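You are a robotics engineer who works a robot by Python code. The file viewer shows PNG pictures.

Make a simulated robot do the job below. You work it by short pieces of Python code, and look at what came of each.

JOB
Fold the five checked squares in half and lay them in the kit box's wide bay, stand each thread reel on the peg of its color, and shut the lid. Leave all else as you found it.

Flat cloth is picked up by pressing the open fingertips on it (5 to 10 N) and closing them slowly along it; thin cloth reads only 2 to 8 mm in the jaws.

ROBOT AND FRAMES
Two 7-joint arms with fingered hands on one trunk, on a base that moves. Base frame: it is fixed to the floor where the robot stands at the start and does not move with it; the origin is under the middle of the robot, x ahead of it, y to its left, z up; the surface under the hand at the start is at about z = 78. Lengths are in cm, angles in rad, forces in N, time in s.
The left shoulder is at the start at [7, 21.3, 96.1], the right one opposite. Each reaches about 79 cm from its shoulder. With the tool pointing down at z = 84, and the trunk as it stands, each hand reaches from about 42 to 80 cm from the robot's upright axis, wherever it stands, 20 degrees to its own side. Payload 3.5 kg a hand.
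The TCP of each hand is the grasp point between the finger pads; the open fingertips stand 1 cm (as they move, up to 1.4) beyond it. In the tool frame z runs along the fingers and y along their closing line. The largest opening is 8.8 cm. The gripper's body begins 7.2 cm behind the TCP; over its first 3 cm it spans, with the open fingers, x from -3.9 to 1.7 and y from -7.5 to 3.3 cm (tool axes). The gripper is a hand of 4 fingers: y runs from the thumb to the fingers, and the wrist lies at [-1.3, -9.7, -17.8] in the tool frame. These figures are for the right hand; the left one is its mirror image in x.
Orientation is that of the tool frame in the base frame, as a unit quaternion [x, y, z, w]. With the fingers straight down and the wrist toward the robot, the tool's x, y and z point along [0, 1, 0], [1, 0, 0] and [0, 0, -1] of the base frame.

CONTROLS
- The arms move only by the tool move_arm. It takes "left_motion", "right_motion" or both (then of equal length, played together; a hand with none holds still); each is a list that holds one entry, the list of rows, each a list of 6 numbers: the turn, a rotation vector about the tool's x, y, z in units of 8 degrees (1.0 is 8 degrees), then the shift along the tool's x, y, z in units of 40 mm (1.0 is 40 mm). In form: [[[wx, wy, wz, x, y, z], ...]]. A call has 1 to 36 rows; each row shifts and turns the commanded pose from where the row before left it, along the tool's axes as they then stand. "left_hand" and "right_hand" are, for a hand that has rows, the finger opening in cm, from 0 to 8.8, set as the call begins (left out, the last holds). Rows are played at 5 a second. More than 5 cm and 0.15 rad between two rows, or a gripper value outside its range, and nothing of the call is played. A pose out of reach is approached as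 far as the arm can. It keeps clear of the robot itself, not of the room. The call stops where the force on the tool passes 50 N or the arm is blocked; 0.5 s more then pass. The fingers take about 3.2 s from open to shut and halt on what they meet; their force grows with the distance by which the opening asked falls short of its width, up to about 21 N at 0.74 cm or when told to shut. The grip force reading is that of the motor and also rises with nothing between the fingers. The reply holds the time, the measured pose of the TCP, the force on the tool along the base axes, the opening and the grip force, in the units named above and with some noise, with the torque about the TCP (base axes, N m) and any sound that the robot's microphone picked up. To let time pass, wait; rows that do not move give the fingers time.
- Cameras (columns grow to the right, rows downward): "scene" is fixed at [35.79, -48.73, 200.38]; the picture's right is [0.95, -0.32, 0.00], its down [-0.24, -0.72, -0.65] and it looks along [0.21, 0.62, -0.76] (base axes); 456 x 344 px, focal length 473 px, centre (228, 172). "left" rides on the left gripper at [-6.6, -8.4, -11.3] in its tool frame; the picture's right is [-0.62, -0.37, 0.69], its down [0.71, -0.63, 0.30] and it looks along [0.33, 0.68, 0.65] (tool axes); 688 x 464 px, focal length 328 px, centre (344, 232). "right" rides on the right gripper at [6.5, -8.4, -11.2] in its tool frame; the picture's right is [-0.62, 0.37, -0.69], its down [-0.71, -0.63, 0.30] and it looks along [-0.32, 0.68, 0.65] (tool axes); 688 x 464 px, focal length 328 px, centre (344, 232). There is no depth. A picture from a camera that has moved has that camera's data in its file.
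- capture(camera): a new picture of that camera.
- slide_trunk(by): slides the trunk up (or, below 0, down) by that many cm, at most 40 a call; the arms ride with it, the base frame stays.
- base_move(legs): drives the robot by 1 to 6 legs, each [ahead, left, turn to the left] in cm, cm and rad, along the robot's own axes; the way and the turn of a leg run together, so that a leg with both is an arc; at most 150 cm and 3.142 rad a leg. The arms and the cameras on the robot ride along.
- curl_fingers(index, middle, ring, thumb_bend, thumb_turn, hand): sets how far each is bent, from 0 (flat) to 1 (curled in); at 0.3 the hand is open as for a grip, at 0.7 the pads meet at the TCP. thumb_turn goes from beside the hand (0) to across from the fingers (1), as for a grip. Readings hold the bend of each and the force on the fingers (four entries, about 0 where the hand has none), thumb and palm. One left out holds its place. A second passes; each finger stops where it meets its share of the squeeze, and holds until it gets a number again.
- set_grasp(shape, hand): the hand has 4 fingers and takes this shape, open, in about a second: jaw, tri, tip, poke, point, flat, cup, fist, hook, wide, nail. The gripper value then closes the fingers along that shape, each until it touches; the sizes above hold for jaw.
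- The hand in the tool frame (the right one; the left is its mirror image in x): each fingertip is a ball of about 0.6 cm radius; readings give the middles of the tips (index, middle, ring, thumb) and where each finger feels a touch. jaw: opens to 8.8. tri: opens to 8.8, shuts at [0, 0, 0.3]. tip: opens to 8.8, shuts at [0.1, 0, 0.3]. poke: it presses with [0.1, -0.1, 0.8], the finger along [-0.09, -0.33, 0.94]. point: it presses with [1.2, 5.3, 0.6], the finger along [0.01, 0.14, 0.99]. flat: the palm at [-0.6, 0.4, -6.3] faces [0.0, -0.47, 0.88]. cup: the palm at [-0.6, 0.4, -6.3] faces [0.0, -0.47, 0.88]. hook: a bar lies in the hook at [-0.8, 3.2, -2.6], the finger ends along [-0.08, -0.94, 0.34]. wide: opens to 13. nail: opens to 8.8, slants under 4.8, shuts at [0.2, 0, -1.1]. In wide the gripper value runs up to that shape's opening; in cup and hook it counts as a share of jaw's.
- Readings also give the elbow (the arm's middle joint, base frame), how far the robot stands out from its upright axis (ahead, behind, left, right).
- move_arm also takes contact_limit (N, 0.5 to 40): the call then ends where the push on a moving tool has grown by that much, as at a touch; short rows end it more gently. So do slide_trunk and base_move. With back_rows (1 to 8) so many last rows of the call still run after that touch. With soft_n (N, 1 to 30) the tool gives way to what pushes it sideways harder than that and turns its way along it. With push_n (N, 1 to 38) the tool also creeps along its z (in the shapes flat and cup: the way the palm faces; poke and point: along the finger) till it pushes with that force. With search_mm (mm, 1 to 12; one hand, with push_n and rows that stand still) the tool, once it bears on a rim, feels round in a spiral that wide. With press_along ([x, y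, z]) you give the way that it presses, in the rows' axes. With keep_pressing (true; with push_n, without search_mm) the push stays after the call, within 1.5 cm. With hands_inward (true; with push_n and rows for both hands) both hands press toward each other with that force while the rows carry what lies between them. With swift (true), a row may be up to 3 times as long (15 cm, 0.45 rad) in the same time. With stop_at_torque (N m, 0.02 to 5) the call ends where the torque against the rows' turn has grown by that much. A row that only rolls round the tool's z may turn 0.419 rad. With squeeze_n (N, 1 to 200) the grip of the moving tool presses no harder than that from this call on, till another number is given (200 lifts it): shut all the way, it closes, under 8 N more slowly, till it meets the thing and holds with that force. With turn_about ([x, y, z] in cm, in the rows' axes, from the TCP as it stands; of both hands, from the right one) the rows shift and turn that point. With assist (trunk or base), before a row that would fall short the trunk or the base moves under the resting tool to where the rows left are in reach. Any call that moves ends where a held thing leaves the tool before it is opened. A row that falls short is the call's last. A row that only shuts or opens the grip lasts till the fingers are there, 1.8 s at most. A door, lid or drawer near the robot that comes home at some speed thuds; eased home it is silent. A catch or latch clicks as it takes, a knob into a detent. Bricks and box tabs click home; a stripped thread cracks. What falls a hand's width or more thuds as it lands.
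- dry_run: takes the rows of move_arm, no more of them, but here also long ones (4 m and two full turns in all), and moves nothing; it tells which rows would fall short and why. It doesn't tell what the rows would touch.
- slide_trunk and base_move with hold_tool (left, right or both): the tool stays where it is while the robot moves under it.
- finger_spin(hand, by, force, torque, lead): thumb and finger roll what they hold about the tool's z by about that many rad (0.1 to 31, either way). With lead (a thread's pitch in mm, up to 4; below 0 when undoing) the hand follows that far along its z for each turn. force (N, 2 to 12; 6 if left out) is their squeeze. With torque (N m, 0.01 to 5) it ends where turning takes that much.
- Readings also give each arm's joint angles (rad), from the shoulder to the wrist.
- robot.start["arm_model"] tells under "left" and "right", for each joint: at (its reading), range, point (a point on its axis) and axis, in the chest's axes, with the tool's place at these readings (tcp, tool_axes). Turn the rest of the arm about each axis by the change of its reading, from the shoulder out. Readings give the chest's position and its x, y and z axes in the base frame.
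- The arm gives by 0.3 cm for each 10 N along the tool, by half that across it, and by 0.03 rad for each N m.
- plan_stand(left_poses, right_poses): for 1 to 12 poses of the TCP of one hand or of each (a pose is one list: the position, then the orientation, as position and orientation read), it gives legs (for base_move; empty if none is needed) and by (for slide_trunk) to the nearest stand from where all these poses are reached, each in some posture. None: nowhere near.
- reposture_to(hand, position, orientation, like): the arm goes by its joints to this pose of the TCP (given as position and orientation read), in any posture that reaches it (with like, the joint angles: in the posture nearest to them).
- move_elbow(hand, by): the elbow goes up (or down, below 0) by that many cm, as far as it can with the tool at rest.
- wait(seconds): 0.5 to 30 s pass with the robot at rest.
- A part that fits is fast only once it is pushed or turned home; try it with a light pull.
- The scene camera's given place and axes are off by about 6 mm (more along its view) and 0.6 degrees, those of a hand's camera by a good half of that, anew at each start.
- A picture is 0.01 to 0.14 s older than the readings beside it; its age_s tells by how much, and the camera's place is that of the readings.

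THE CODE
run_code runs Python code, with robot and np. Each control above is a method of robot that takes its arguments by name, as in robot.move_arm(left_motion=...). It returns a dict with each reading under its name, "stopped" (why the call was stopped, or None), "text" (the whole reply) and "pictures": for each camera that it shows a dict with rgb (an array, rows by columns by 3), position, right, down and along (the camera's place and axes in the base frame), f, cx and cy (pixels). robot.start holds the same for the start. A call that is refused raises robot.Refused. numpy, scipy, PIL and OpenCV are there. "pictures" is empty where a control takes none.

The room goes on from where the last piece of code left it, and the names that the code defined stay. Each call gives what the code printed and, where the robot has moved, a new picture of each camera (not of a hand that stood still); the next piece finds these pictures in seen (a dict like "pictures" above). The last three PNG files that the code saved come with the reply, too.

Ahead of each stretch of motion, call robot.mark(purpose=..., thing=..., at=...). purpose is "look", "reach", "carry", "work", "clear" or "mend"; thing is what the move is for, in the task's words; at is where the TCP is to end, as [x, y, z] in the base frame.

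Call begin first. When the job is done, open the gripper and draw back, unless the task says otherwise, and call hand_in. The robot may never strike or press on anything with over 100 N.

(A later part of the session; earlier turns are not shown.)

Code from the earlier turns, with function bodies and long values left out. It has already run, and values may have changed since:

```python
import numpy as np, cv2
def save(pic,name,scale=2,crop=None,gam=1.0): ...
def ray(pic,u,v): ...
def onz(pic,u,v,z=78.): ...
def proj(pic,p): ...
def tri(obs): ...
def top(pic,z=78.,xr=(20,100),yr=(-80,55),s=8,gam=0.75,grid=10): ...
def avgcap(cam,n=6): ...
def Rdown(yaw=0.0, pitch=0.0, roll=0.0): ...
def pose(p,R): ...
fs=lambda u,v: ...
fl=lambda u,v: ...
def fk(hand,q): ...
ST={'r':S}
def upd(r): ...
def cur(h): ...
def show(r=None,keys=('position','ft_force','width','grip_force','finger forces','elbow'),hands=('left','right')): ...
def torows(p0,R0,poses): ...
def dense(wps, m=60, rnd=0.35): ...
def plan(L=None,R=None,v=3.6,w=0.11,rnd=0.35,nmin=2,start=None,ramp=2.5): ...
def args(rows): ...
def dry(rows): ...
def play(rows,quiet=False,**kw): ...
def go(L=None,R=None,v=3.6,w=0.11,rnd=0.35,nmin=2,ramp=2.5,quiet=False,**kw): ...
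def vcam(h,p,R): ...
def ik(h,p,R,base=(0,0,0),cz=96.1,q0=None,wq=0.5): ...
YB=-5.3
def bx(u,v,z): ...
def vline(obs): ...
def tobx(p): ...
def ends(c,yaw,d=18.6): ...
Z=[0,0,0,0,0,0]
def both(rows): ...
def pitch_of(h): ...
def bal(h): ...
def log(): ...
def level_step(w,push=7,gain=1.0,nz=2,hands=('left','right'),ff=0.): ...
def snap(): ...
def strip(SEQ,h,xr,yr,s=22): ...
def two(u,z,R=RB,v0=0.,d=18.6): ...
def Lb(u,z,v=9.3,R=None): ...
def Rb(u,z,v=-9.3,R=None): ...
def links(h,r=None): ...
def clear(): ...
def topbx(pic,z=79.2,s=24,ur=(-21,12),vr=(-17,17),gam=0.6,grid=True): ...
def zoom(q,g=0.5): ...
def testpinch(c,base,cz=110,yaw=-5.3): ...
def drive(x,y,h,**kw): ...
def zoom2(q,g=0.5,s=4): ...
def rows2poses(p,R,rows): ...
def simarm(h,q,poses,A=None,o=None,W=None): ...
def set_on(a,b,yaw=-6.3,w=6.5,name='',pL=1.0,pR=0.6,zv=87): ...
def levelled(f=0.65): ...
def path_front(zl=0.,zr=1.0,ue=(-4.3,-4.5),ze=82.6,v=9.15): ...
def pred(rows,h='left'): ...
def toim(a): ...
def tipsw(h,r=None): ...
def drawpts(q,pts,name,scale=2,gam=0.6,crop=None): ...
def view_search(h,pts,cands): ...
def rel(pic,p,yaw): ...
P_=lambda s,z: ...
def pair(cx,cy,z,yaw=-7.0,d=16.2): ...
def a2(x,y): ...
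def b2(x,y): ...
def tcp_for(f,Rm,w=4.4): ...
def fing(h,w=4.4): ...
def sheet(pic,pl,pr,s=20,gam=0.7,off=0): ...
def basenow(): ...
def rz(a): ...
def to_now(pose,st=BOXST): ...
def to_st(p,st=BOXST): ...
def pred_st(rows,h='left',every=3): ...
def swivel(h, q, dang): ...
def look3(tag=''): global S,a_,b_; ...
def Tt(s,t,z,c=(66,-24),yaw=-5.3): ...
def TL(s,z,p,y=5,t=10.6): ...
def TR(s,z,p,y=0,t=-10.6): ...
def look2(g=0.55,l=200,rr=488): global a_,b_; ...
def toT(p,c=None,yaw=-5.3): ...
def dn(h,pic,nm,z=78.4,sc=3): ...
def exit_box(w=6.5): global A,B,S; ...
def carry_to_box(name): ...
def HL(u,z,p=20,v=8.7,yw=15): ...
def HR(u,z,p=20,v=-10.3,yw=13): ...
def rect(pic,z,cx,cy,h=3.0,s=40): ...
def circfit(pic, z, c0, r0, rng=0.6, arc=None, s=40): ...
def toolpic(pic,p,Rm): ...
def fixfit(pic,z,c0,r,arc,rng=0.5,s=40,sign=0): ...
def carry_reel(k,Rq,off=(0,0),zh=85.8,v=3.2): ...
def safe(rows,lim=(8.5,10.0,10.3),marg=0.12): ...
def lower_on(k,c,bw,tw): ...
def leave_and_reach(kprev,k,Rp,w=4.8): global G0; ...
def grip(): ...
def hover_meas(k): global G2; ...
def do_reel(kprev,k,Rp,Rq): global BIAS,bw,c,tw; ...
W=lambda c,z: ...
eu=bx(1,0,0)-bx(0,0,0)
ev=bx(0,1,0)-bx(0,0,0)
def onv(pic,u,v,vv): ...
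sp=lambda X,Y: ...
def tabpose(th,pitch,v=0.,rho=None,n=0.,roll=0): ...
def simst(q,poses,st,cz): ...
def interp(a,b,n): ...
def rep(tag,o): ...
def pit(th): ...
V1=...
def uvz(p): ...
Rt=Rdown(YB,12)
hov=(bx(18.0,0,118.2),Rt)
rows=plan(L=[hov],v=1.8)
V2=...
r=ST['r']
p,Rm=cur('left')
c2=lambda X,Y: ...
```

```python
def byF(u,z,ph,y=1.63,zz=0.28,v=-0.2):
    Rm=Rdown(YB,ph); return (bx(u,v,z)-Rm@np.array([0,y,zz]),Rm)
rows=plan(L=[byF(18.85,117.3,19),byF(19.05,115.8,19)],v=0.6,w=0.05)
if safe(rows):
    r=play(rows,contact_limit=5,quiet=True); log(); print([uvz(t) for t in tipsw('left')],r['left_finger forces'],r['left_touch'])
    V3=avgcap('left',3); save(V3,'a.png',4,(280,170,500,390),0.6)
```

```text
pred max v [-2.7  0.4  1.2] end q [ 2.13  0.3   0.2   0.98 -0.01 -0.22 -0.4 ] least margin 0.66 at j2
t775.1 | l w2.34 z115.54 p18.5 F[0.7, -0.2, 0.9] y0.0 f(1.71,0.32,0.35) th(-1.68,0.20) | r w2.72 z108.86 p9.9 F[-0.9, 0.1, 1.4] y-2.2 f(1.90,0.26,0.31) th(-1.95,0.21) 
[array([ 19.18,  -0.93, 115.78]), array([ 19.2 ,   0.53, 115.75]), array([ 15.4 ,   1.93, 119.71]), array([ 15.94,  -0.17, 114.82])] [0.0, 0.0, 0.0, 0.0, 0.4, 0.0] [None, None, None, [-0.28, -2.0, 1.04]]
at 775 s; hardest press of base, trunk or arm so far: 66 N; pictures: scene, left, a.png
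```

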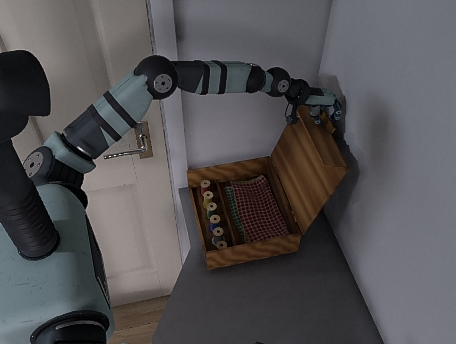

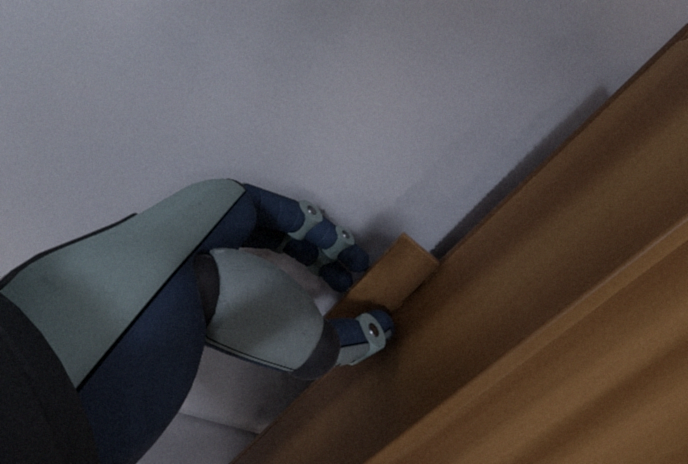

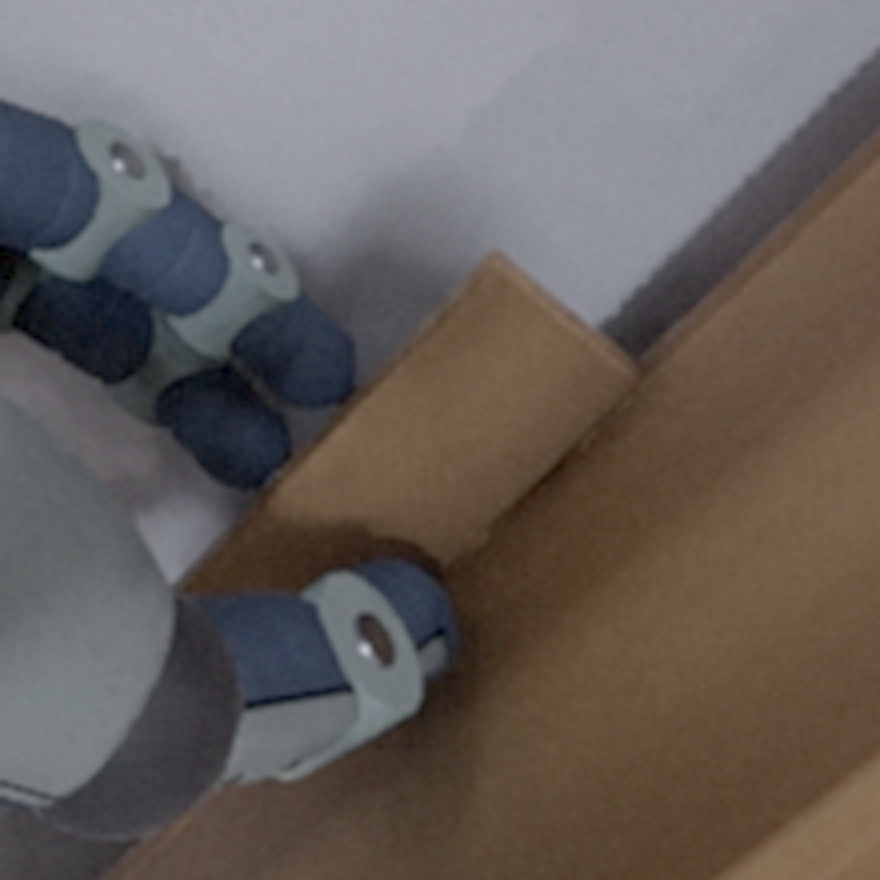

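```python
H0=np.array([8.7,87.4])
def byT(th,ph,rho=28.42,n=-1.75,ty=-1.68,v=-0.2):
    a=np.radians(th); u,z=H0+rho*np.array([-np.cos(a),np.sin(a)])+n*np.array([np.sin(a),np.cos(a)])
    Rm=Rdown(YB,ph); return (bx(u,v,z)-Rm@np.array([0,ty,0.2]),Rm)
rows=plan(L=[byT(106.5,11),byT(104,4),byT(100,2)],v=0.7,w=0.05)
if safe(rows):
    robot.mark(purpose='work',thing='lid of the kit box',at=[float(x) for x in bx(-20,0,87.5)])
    r=play(rows,contact_limit=8,quiet=True); log(); print([uvz(t) for t in tipsw('left')],r['left_finger forces'],r['left_touch'])
    V3=avgcap('left',3); save(V3,'a.png',4,(280,170,500,390),0.6)
```

```text
pred max v [-2.8  0.5  1.1] end q [ 2.16  0.24  0.15  0.88  0.09 -0.62 -0.38] least margin 0.63 at j2
t777.8 | l w1.98 z115.99 p1.9 F[1.2, -0.4, 2.4] y-6.0 f(1.66,0.37,0.40) th(-1.80,0.28) | r w2.72 z108.85 p9.9 F[-0.9, -0.1, 1.1] y0.0 f(1.90,0.26,0.31) th(-1.95,0.21) 
[array([ 15.16,  -0.97, 115.67]), array([ 15.27,   0.42, 115.65]), array([ 12.75,   1.89, 120.59]), array([ 11.76,  -0.19, 115.65])] [0.1, 0.1, 0.1, 0.0, 2.5, 0.1] [None, None, None, [-0.35, -2.05, 1.1]]
at 778 s; hardest press of base, trunk or arm so far: 66 N; pictures: scene, left, a.png
```

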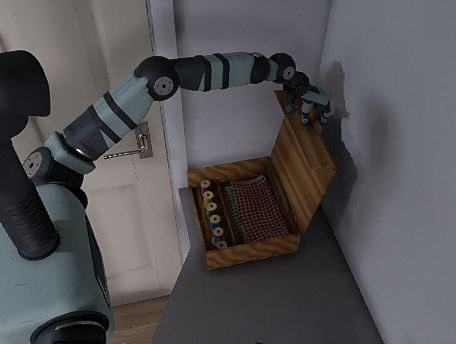

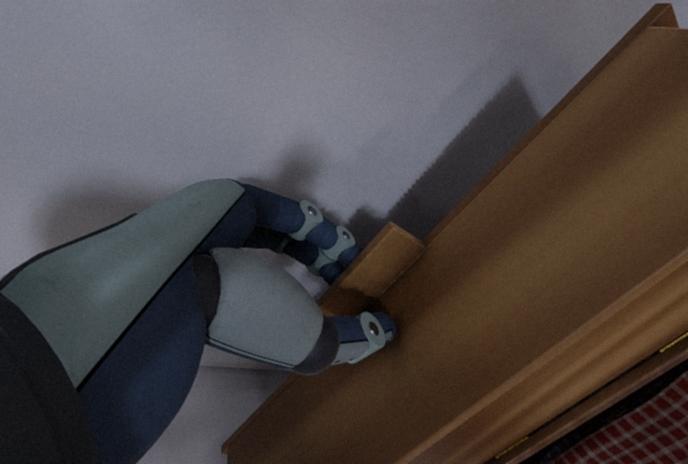

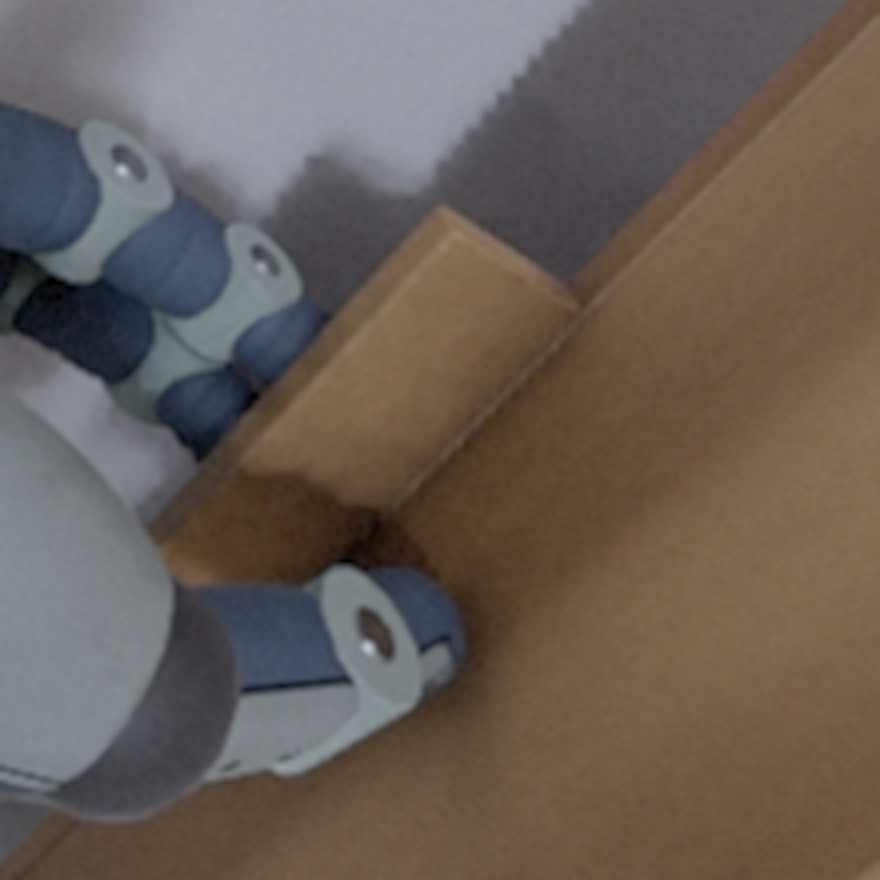

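```python
def pit(th): return float(np.interp(th,[0,20,45,70,80,90,100],[64,54,39,20,12,5,2]))
def arcp(th,ph=None,rho=28.68): return byT(th,pit(th) if ph is None else ph,rho,-0.95,-1.22)
p,Rm=cur('left')
upd(robot.move_arm(left_motion=[[[0,0,0,0,0,-0.06],Z]],left_hand=1.25)); log(); print(ST['r']['left_finger forces'])
rows=plan(L=[arcp(t) for t in np.linspace(98,70,8)],v=1.3,w=0.06,rnd=0.5)
print(len(rows['left']))
if safe(rows):
    r=play(rows,contact_limit=8,quiet=True); log(); print([uvz(t) for t in tipsw('left')],r['left_finger forces'],r['left_touch'],r['left_elbow'])
    V3=avgcap('left',3); save(V3,'a.png',4,(280,170,500,390),0.6)
```

```text
t778.6 | l w1.47 z116.04 p1.9 F[0.9, -0.6, -0.1] y0.0 f(1.10,0.18,0.26) th(-0.29,-0.13) | r w2.72 z108.86 p9.9 F[-0.7, -0.1, 1.1] y0.0 f(1.90,0.26,0.31) th(-1.95,0.21) stopped in row 2 (left hand): the held thing left the tool; the commanded pose is now the measured one
[3.9, 4.0, 0.0, 0.1, 7.2, 0.0]
14
pred max v [2.9 2.  1.1] end q [ 2.73  0.53 -0.04  1.99 -0.03  0.24 -0.59] least margin 0.24 at j1
t779.8 | l w1.25 z116.26 p3.4 F[1.0, -0.3, 0.3] y0.0 f(1.31,0.43,0.39) th(-1.37,0.16) | r w2.72 z108.88 p9.9 F[-0.9, 0.1, 1.0] y0.0 f(1.90,0.26,0.31) th(-1.95,0.21) stopped in row 3 (left hand): the held thing left the tool; the commanded pose is now the measured one
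Traceback (most recent call last):
  File "code230", line 8, in <module>
    r=play(rows,contact_limit=8,quiet=True); log(); print([uvz(t) for t in tipsw('left')],r['left_finger forces'],r['left_touch'],r['left_elbow'])
                                                                                                                  ~^^^^^^^^^^^^^^
KeyError: 'left_touch'
at 780 s; hardest press of base, trunk or arm so far: 66 N; pictures: scene, left
```

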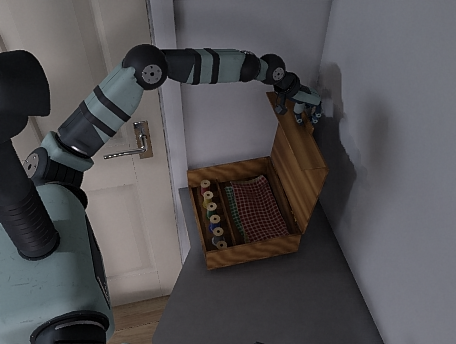

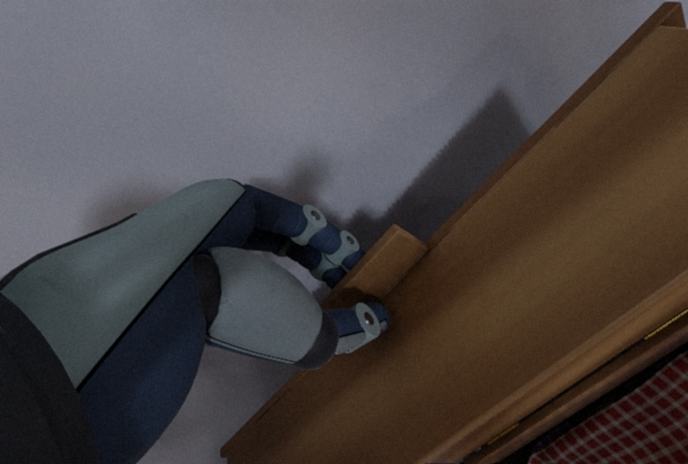

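```python
def theta_now():
    T=uvz(tipsw('left')[3]); d=np.array([T[0],T[2]])-H0; rho=np.linalg.norm(d); return np.degrees(np.arctan2(d[1],-d[0]))+np.degrees(0.95/rho),rho
def state():
    r=ST['r']; print('theta %.1f rho %.2f'%theta_now(),r['left_finger forces'],r.get('left_touch'),'elbow',r['left_elbow'],[l for l in r['text'].split('\n') if 'sound' in l or 'heard' in l])
state(); th=theta_now()[0]
rows=plan(L=[arcp(t) for t in np.linspace(th-3,70,7)],v=1.3,w=0.06,rnd=0.5)
if safe(rows):
    r=play(rows,contact_limit=8,quiet=True); log(); state()
    V3=avgcap('left',3); save(V3,'a.png',4,(280,170,500,390),0.6)
```

```text
theta 94.9 rho 28.66 [0.2, 0.1, 0.0, 0.0, 0.0, 0.0] None elbow [44.2, 30.7, 141.6] []
pred max v [2.8 2.  1.1] end q [ 2.72  0.53 -0.04  1.99 -0.03  0.24 -0.58] least margin 0.24 at j1
t786.1 | l w1.06 z114.63 p20.0 F[-0.2, -0.5, -0.4] y0.0 f(1.27,0.43,0.39) th(-1.24,0.31) | r w2.72 z108.87 p9.9 F[-0.9, 0.2, 1.0] y0.0 f(1.90,0.26,0.31) th(-1.95,0.21) 
theta 70.0 rho 28.58 [0.0, 0.1, 0.0, 0.1, 1.0, 0.1] [None, None, None, [-0.03, -0.82, 0.27]] elbow [33.69, 37.69, 147.41] []
at 786 s; hardest press of base, trunk or arm so far: 66 N; pictures: scene, left, a.png
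```

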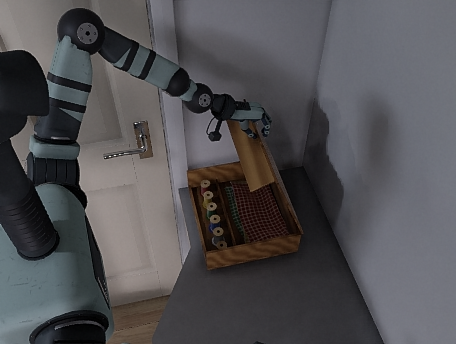

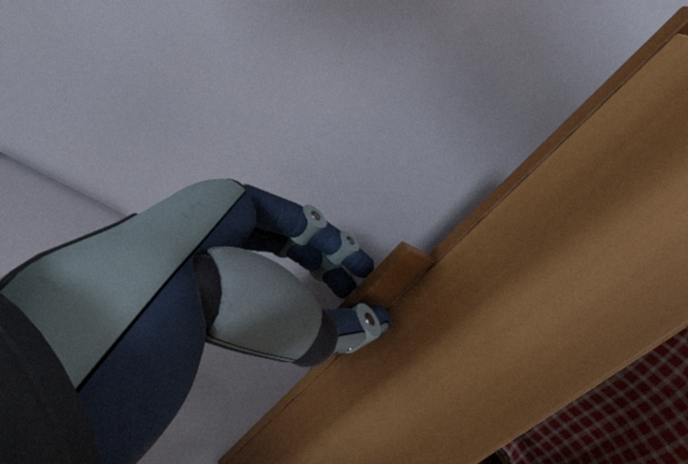

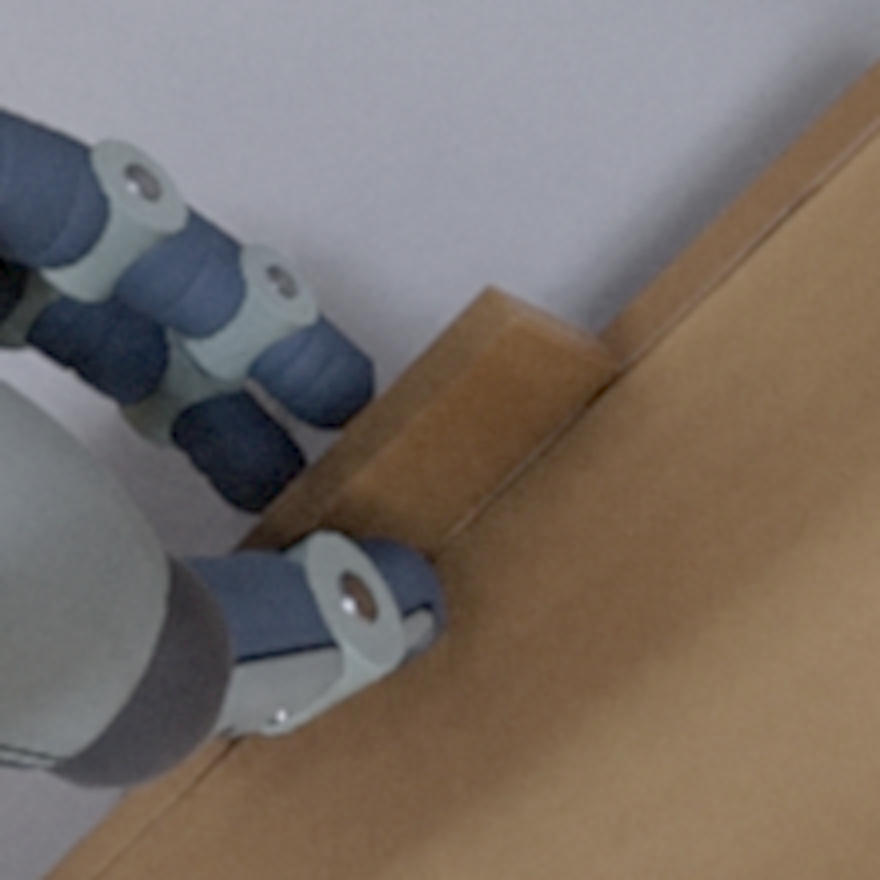

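```python
def lidco(uz): d=np.array(uz)-H0; return round(float(np.degrees(np.arctan2(d[1],-d[0]))),1),round(float(np.linalg.norm(d)),2)
def tabcheck(pic,tr,br):
    T=uvz(tipsw('left')[3])
    for vv in (-3.5,-3.67,-3.85):
        a=onv(pic,280+tr[0]/4,170+tr[1]/4,vv); b=onv(pic,280+br[0]/4,170+br[1]/4,vv); print(vv,'tab tip',a,lidco(a),'base',b,lidco(b),'thumb',T,lidco([T[0],T[2]]))
tabcheck(V3,(520,308),(620,365))
rows=plan(L=[arcp(t) for t in np.linspace(67,60,3)],v=1.3,w=0.06,rnd=0.5); safe(rows)
q=np.array(ST['r']['left_joint angles']); X,Y,H=ST['r']['robot x, y, heading']
for st2,thm in [((-3,-6,0),66),((-2,-8,0),66),((-1,-4,0),70),((0,-8,0),70)]:
    print(st2,thm); qq=simst(q,[arcp(t) for t in np.linspace(70,thm,3)],(X,Y,H),125.1)[-1][0]; o=[]
    for k in range(1,9):
        s=tuple(np.array([X,Y,H])+(np.array(st2)-[X,Y,H])*k/8); o+=simst(qq,[arcp(thm)],s,125.1); qq=o[-1][0]
    rep('back',o); rep('arc2',simst(qq,[arcp(t) for t in np.linspace(thm,0,20)],st2,125.1))
```

```text
-3.5 tab tip [ -1.02 114.4 ] (70.2, 28.7) base [ -0.6  112.58] (69.7, 26.84) thumb [ -1.98  -0.24 113.91] (68.1, 28.58)
-3.67 tab tip [ -1.62 114.81] (69.4, 29.29) base [ -1.22 113.08] (68.9, 27.53) thumb [ -1.98  -0.24 113.91] (68.1, 28.58)
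-3.85 tab tip [ -2.25 115.24] (68.5, 29.92) base [ -1.87 113.61] (68.0, 28.26) thumb [ -1.98  -0.24 113.91] (68.1, 28.58)
pred max v [6.7 3.7 1.1] end q [ 2.79  0.68 -0.18  2.22 -0.22  0.51 -0.85] least margin 0.18 at j1
(-3, -6, 0) 66
   back maxv [2.9 2.4 1.1] end [ 2.2   0.54  0.1   1.13 -0.18 -0.12 -0.56] marg 0.26 j1 elbow [ 27.  30. 138.]
   arc2 maxv [3.1 4.7 1.1] end [ 0.53  0.79  1.44  0.79 -1.32 -0.   -1.53] marg 0.14 j5 elbow [ 16.  34. 105.]
(-2, -8, 0) 66
   back maxv [2.8 2.4 1.1] end [ 2.22  0.58  0.08  1.14 -0.21 -0.14 -0.59] marg 0.26 j1 elbow [ 27.  29. 138.]
   arc2 maxv [1.8 4.3 1.1] end [ 0.48  0.8   1.52  0.75 -1.32 -0.07 -1.49] marg 0.15 j5 elbow [ 16.  32. 105.]
(-1, -4, 0) 70
   back maxv [1.7 1.8 1.1] end [ 2.23  0.48  0.1   1.14 -0.12 -0.17 -0.52] marg 0.30 j1 elbow [ 29.  30. 139.]
   arc2 maxv [6.  4.8 1.1] end [ 0.46  0.85  1.53  1.   -1.33 -0.02 -1.69] marg 0.14 j5 elbow [ 16.  37. 106.]
(0, -8, 0) 70
   back maxv [1.5 1.8 1.1] end [ 2.23  0.55  0.07  1.1  -0.17 -0.22 -0.57] marg 0.29 j1 elbow [ 29.  28. 138.]
   arc2 maxv [2.9 4.  1.1] end [ 0.41  0.86  1.61  0.87 -1.32 -0.11 -1.57] marg 0.14 j5 elbow [ 16.  33. 105.]
at 786 s; hardest press of base, trunk or arm so far: 66 N; pictures: scene
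```

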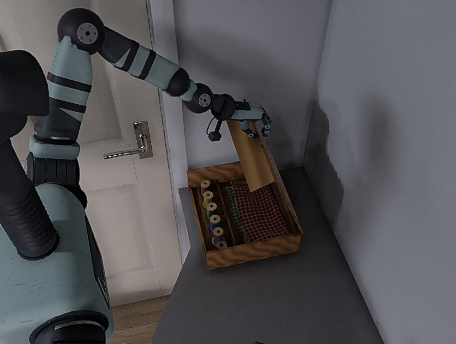

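```python
r=drive(-1,-7,0.,hold_tool='left'); state()
V3=avgcap('left',3); save(V3,'a.png',4,(280,170,500,390),0.6)
def pit(th): return float(np.interp(th,[0,20,45,70,80,90,100],[66,55,39,20,12,5,2]))
rows=plan(L=[arcp(t,rho=28.5) for t in np.linspace(66,0,16)],v=1.8,w=0.07,rnd=0.5); print(len(rows['left']),safe(rows))
```

```text
t 790.4 stopped: None | base [-0.98, -7.14, -0.007] chest z 125.1 out [75.0, 26.0, 46.0, 56.0]
  left {'position': [71.15, 30.88, 114.66], 'ft_force': [-0.3, -0.4, 0.4], 'width': 1.15, 'elbow': [28.51, 28.5, 138.2]}
  right {'position': [46.84, -38.28, 108.87], 'ft_force': [-0.4, -0.2, 1.0], 'width': 2.72, 'elbow': [13.8, -56.31, 131.41]}
  >> ['hardest press of base, trunk or arm so far: 66 N', 'stops so far: 2']
theta 70.2 rho 28.56 [0.0, 0.1, 0.0, 0.1, 0.8, 0.0] [None, None, None, [-0.01, -0.76, 0.22]] elbow [28.51, 28.5, 138.2] []
pred max v [3.3 4.4 1.1] end q [ 0.41  0.79  1.66  0.79 -1.33 -0.15 -1.57] least margin 0.14 at j5
22 True
at 790 s; hardest press of base, trunk or arm so far: 66 N; pictures: scene, right, left, a.png
```

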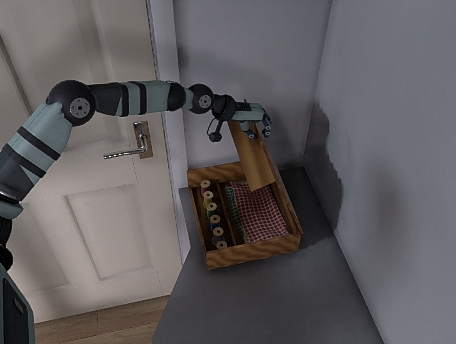

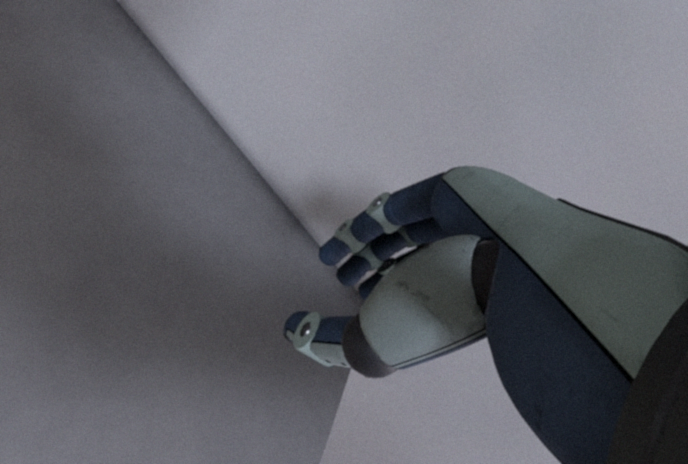

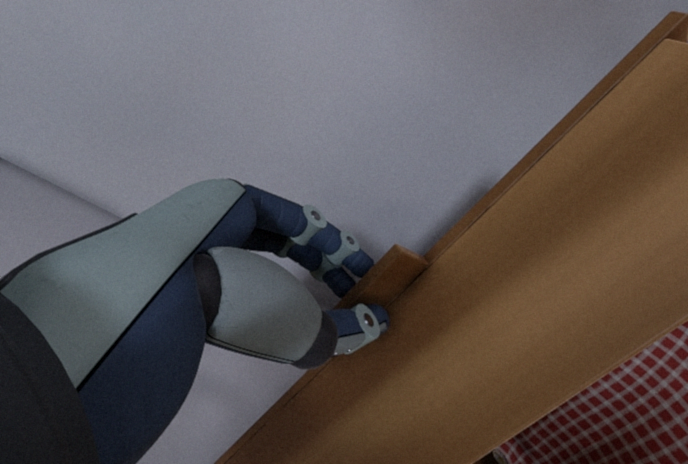

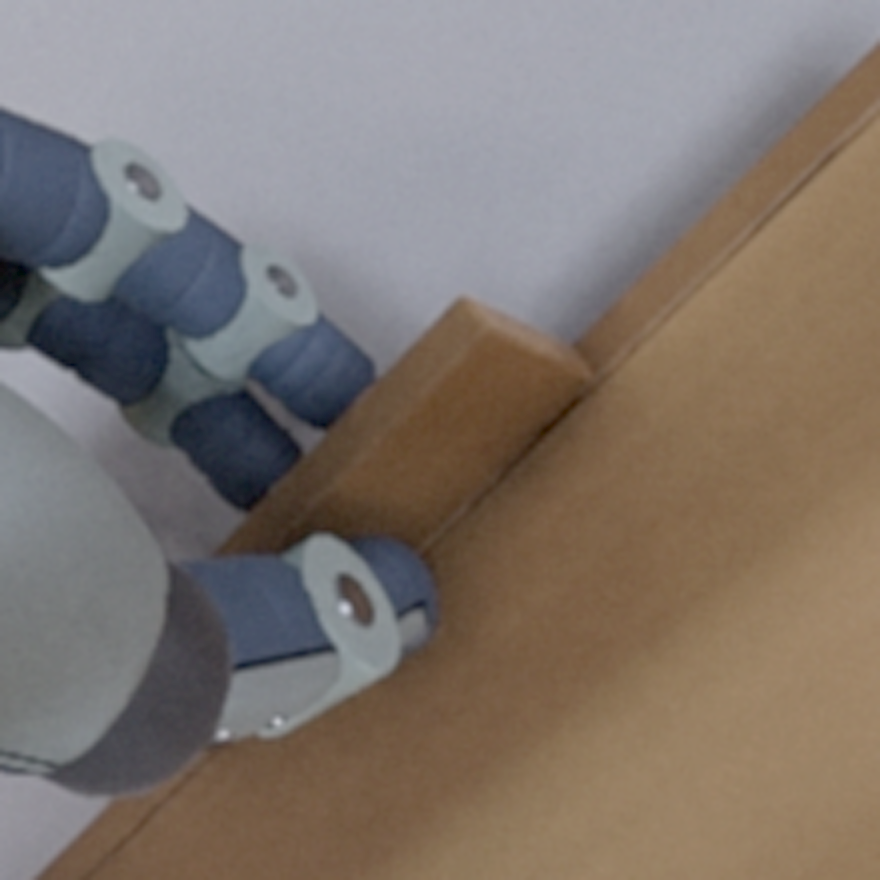

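```python
rows=plan(L=[arcp(t,rho=28.58) for t in np.linspace(66,40,7)],v=1.4,w=0.06,rnd=0.5)
if safe(rows):
    r=play(rows,quiet=True); log(); state()
    V3=avgcap('left',3); save(V3,'a.png',4,(280,170,500,390),0.6)
```

```text
pred max v [1.5 3.9 1.1] end q [ 2.24  0.91 -0.11  1.71 -0.8   0.44 -1.18] least margin 0.60 at j1
t793.2 | l w1.15 z105.99 p42.0 F[-0.2, -0.5, -0.5] y0.0 f(1.27,0.43,0.39) th(-1.24,0.31) | r w2.72 z108.89 p9.9 F[-0.7, -0.3, 0.8] y0.0 f(1.90,0.26,0.31) th(-1.95,0.21) 
theta 39.7 rho 28.58 [0.0, 0.0, 0.0, 0.1, 1.6, 0.1] [None, None, None, [-0.07, -0.85, 0.26]] elbow [21.9, 37.61, 134.08] []
at 793 s; hardest press of base, trunk or arm so far: 66 N; pictures: scene, left, a.png
```

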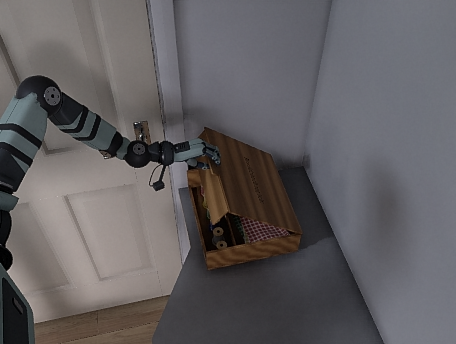

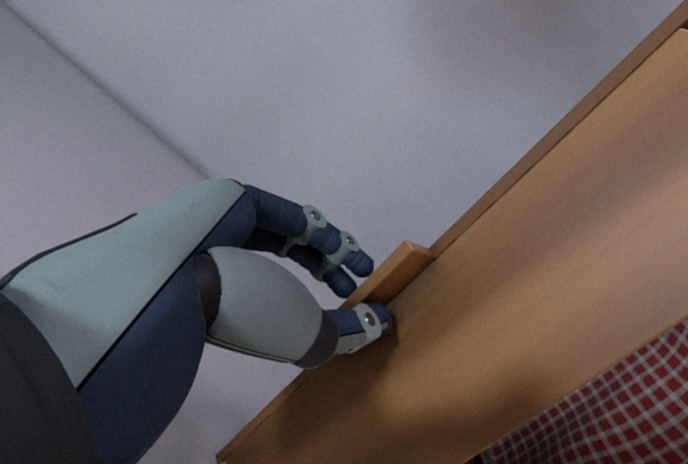

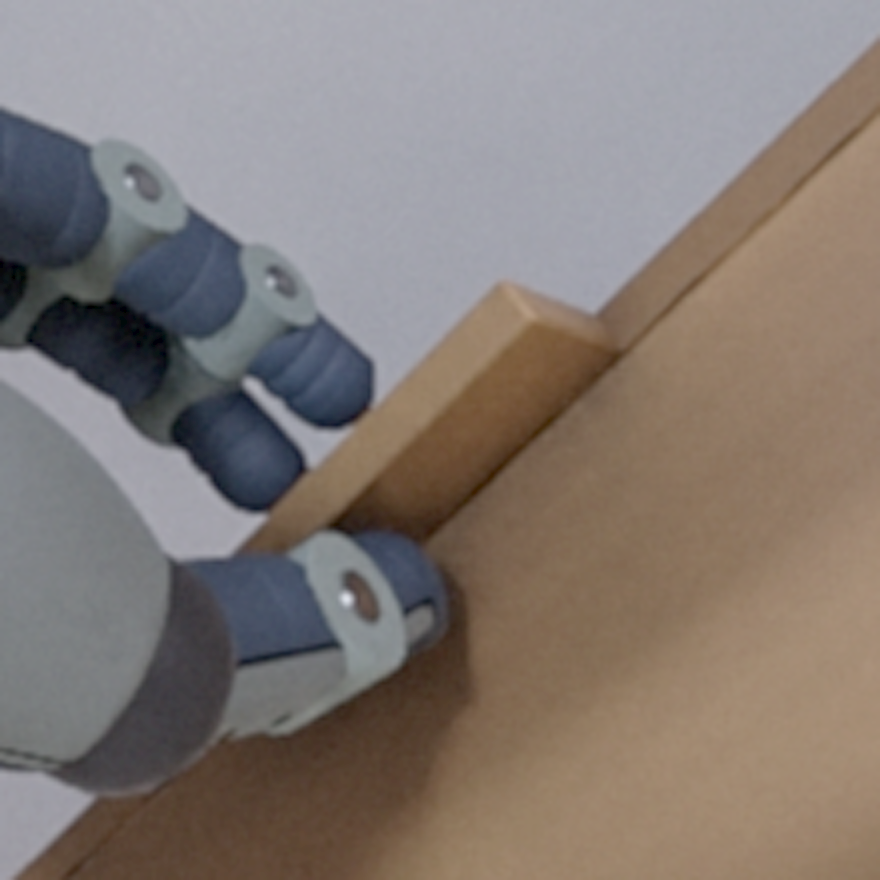

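```python
tabcheck(V3,(533,320),(615,345))
rows=plan(L=[arcp(t,rho=rh) for t,rh in zip(np.linspace(36,10,7),np.linspace(28.5,28.35,7))],v=1.3,w=0.06,rnd=0.5)
if safe(rows):
    r=play(rows,quiet=True); log(); state()
    V3=avgcap('left',3); save(V3,'a.png',4,(280,170,500,390),0.6)
```

```text
-3.5 tab tip [-13.41 105.6 ] (39.5, 28.64) base [-11.67 104.29] (39.7, 26.46) thumb [-13.87  -0.18 104.93] (37.8, 28.58)
-3.67 tab tip [-14.12 105.77] (38.8, 29.3) base [-12.47 104.52] (39.0, 27.23) thumb [-13.87  -0.18 104.93] (37.8, 28.58)
-3.85 tab tip [-14.86 105.94] (38.2, 29.98) base [-13.31 104.77] (38.3, 28.04) thumb [-13.87  -0.18 104.93] (37.8, 28.58)
pred max v [3.3 4.4 1.1] end q [ 0.81  1.05  1.11  1.25 -1.33  0.17 -1.65] least margin 0.14 at j5
t796.4 | l w1.22 z92.51 p60.9 F[0.0, -1.0, -0.8] y0.0 f(1.27,0.43,0.39) th(-1.24,0.31) | r w2.72 z108.90 p9.9 F[-0.7, -0.1, 1.0] y0.0 f(1.90,0.26,0.31) th(-1.95,0.21) 
theta 9.9 rho 28.13 [0.1, 0.1, 0.1, 0.0, 1.7, 0.0] [None, None, None, [-0.09, -0.77, -0.08]] elbow [20.19, 37.43, 113.29] []
at 796 s; hardest press of base, trunk or arm so far: 66 N; pictures: scene, left, a.png
```

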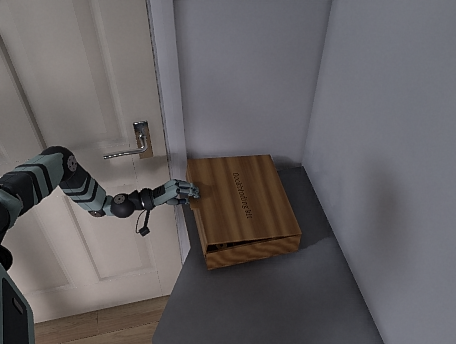

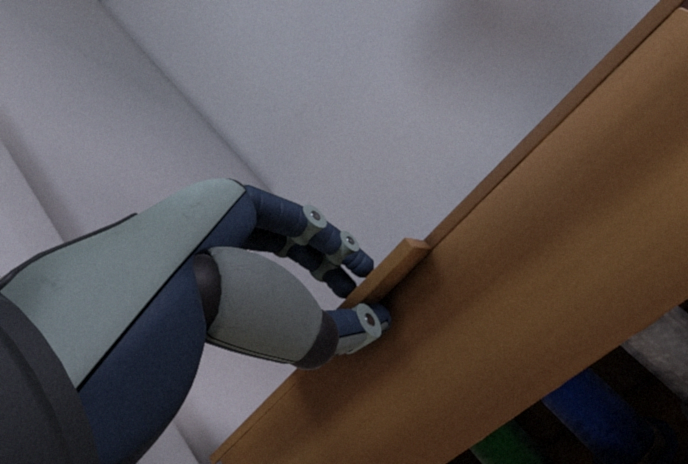

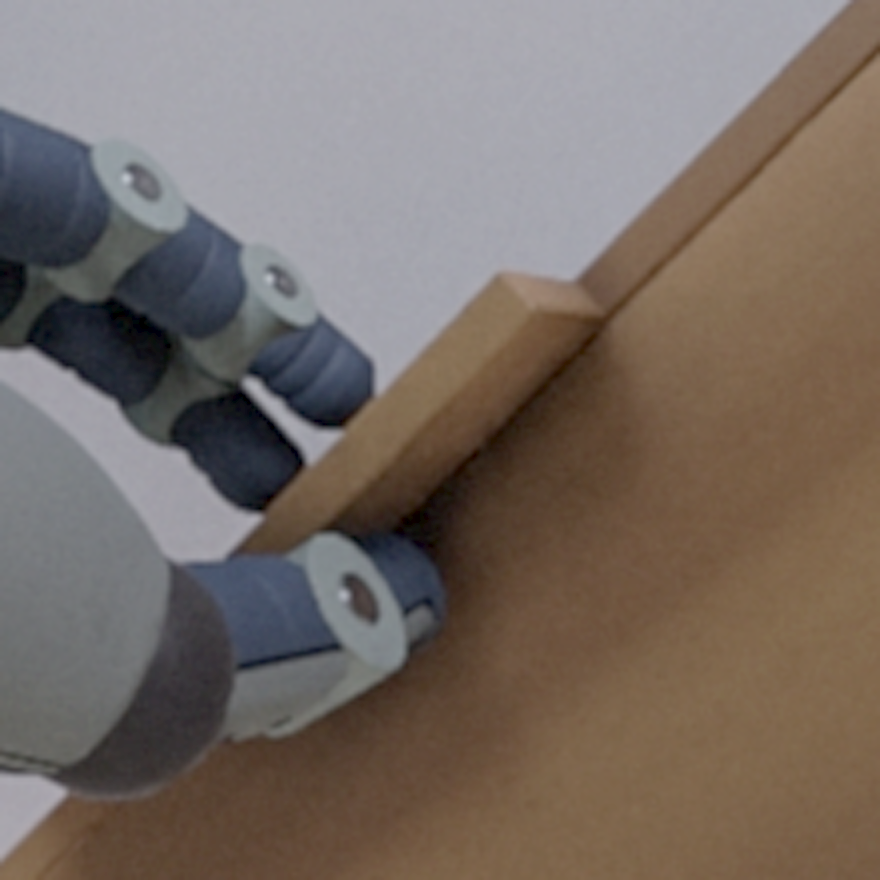

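```python
rows=plan(L=[arcp(6,63,28.3),arcp(2,65.5,28.3),arcp(-3,67,28.3)],v=0.55,w=0.05,rnd=0.5)
if safe(rows):
    r=play(rows,contact_limit=6,quiet=True); log(); state(); print(r['text'][-400:])
    V3=avgcap('left',3); save(V3,'a.png',2,None,0.6); save(avgcap('scene',4),'s.png',6,(170,135,320,285),0.6)
```

```text
pred max v [1.  3.6 1.2] end q [ 0.43  0.54  1.58  0.25 -1.42 -0.14 -1.26] least margin -0.00 at j5
NEAR A JOINT LIMIT BY THE WALL
at 796 s; hardest press of base, trunk or arm so far: 66 N; pictures: scene
```

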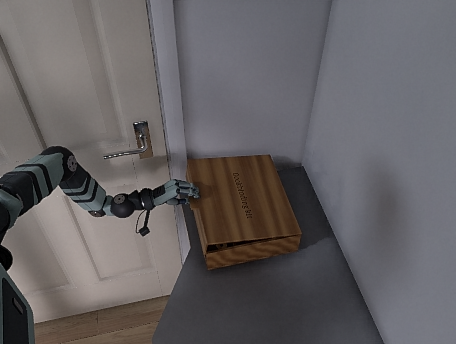

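```python
print(ST['r']['left_joint angles'])
rows=plan(L=[arcp(6,62,28.3),arcp(2,63.5,28.3),arcp(-3,64,28.3)],v=0.55,w=0.05,rnd=0.5)
d=robot.dry_run(**args(rows))['text']; print(d[:200])
if d.startswith('every'):
    r=play(rows,contact_limit=6,quiet=True); log(); state(); print(r['text'][-400:])
    V3=avgcap('left',3); save(V3,'a.png',2,None,0.6); save(avgcap('scene',4),'s.png',6,(170,135,320,285),0.6)
```

```text
[0.988, 0.976, 0.735, 1.185, -1.473, 0.34, -1.56]
every row is in reach
left fingertips at the last pose, as now bent (base frame): [[53.7, 32.0, 87.2], [53.8, 33.5, 87.1], [48.6, 35.3, 87.7], [52.6, 32.9, 84.9]]
t799.7 | l w1.18 z87.27 p63.9 F[0.9, -0.2, 3.7] y0.0 f(1.30,0.40,0.32) th(-1.24,0.31) | r w2.72 z108.86 p9.9 F[-0.8, 0.0, 1.0] y0.0 f(1.90,0.26,0.31) th(-1.95,0.21) stopped in row 13 (left hand): the force on the tool changed by as much as was asked; the commanded pose now lies on the row's line, as far along as the tool got
theta -0.9 rho 28.24 [1.8, 1.1, 0.1, 0.0, 0.0, 0.1] [[-0.71, 0.94, 0.58], [0.76, 0.83, 0.55], None, None] elbow [17.71, 33.29, 105.59] ['heard: thud']
007]
stands out: [55.0, 26.0, 50.0, 56.0]
chest position: [-0.71, -7.14, 125.08]
chest axes: [[1.0, -0.005, -0.002], [0.005, 1.0, 0.0003], [0.002, -0.0003, 1.0]]
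heard: thud
hardest press of base, trunk or arm so far: 66 N
stops so far: 2
stopped in row 13 (left hand): the force on the tool changed by as much as was asked; the commanded pose now lies on the row's line, as far along as the tool got
at 800 s; hardest press of base, trunk or arm so far: 66 N; pictures: scene, left, a.png, s.png
```

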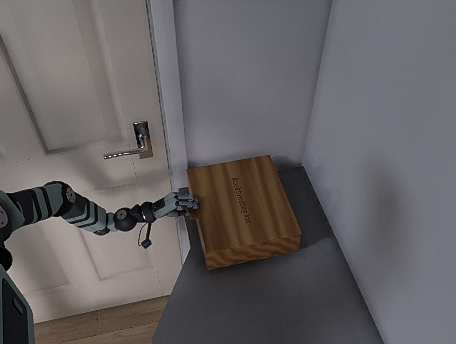

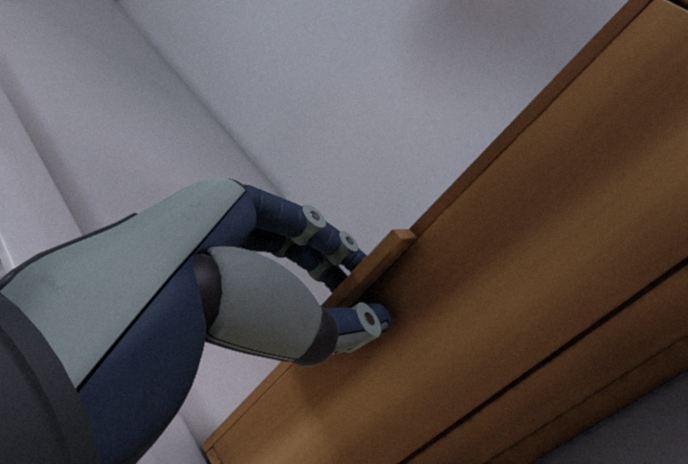

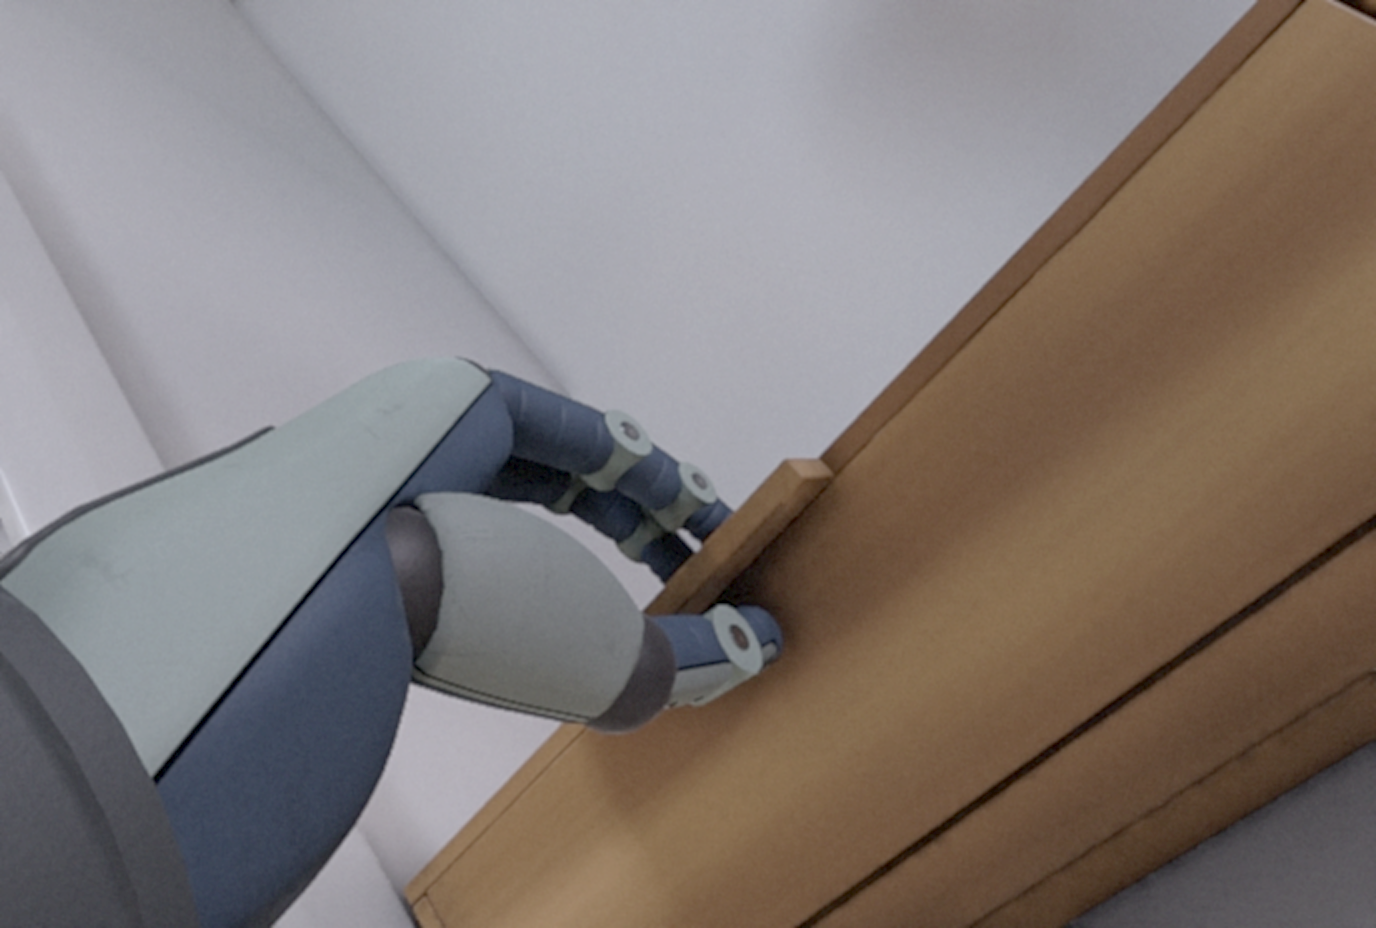

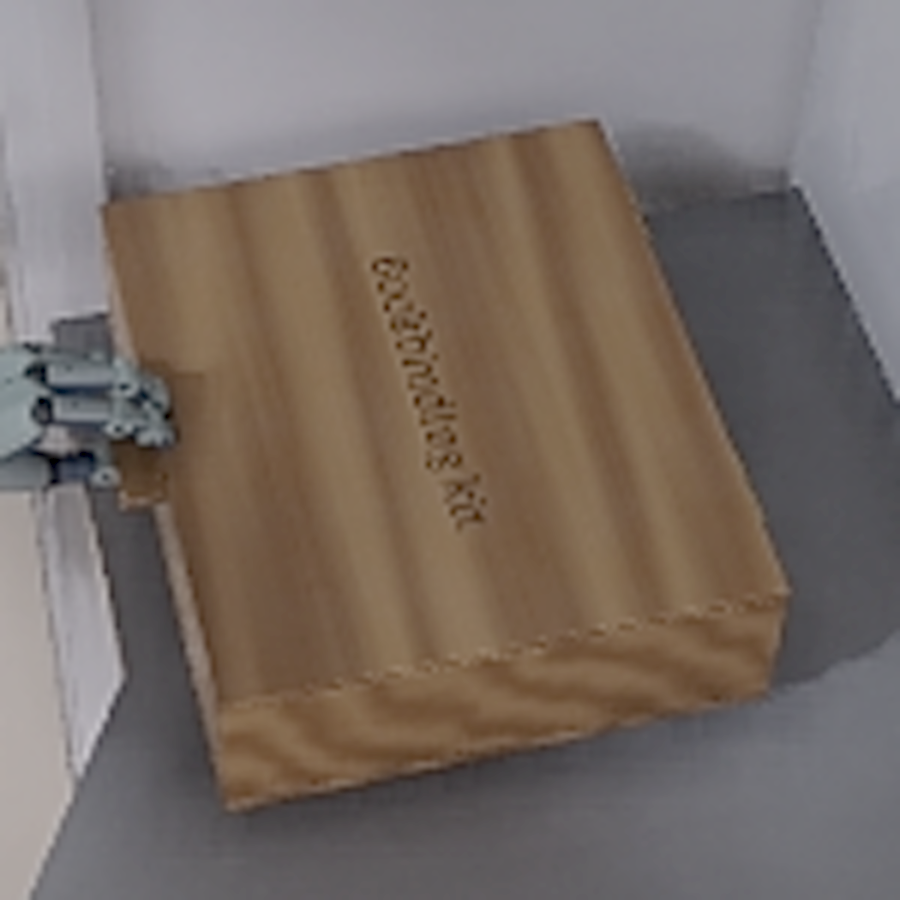

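```python
p,Rm=cur('left')
robot.mark(purpose='clear',thing='lid of the kit box',at=[float(x) for x in p-9*eu-8*ev+[0,0,9]])
rows=plan(L=[(p-3.5*eu+[0,0,0.5],Rm),(p-9*eu-8*ev+[0,0,9],Rdown(YB,50))],v=2.0)
d=robot.dry_run(**args(rows))['text']; print(d[:200]); pred(rows)
if d.startswith('every'):
    upd(robot.move_arm(left_motion=[[[0,0,0,0,0.06,0],Z]],left_hand=5.0)); log()
    p,Rm=cur('left')
    rows=plan(L=[(p-3.5*eu+[0,0,0.3],Rm),(p-9*eu-8*ev+[0,0,9],Rdown(YB,50))],v=2.0)
    r=play(rows,quiet=True); log(); print([l for l in r['text'].split('\n') if 'heard' in l or 'hardest' in l])
    A=avgcap('left',4); S=avgcap('scene',5); save(A,'a.png',2,None,0.6); save(S,'s.png',2.6,None,0.7)
    save(robot.start['pictures']['scene'],'s0.png',2.6,None,0.7)
```

```text
every row is in reach
left fingertips at the last pose, as now bent (base frame): [[44.2, 25.0, 96.9], [44.2, 26.5, 97.0], [39.3, 28.2, 98.7], [42.5, 25.8, 95.0]]
pred max v [5.3 1.8 0.9] end q [ 0.67  1.37  1.24  2.06 -1.24  0.22 -2.18] least margin 0.04 at j5
t800.6 | l w4.54 z87.32 p63.8 F[0.8, -0.5, 0.7] y0.0 f(3.00,0.33,0.29) th(-3.06,0.32) | r w2.72 z108.89 p9.9 F[-0.7, -0.2, 1.0] y0.0 f(1.90,0.26,0.31) th(-1.95,0.21) 
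t803.7 | l w4.90 z96.32 p49.9 F[0.8, -0.4, 0.6] y0.0 f(3.09,0.24,0.25) th(-3.14,0.21) | r w2.72 z108.89 p9.9 F[-0.7, -0.1, 0.9] y0.0 f(1.90,0.26,0.31) th(-1.95,0.21) 
['hardest press of base, trunk or arm so far: 66 N']
at 804 s; hardest press of base, trunk or arm so far: 66 N; pictures: scene, left, a.png, s.png, s0.png
```

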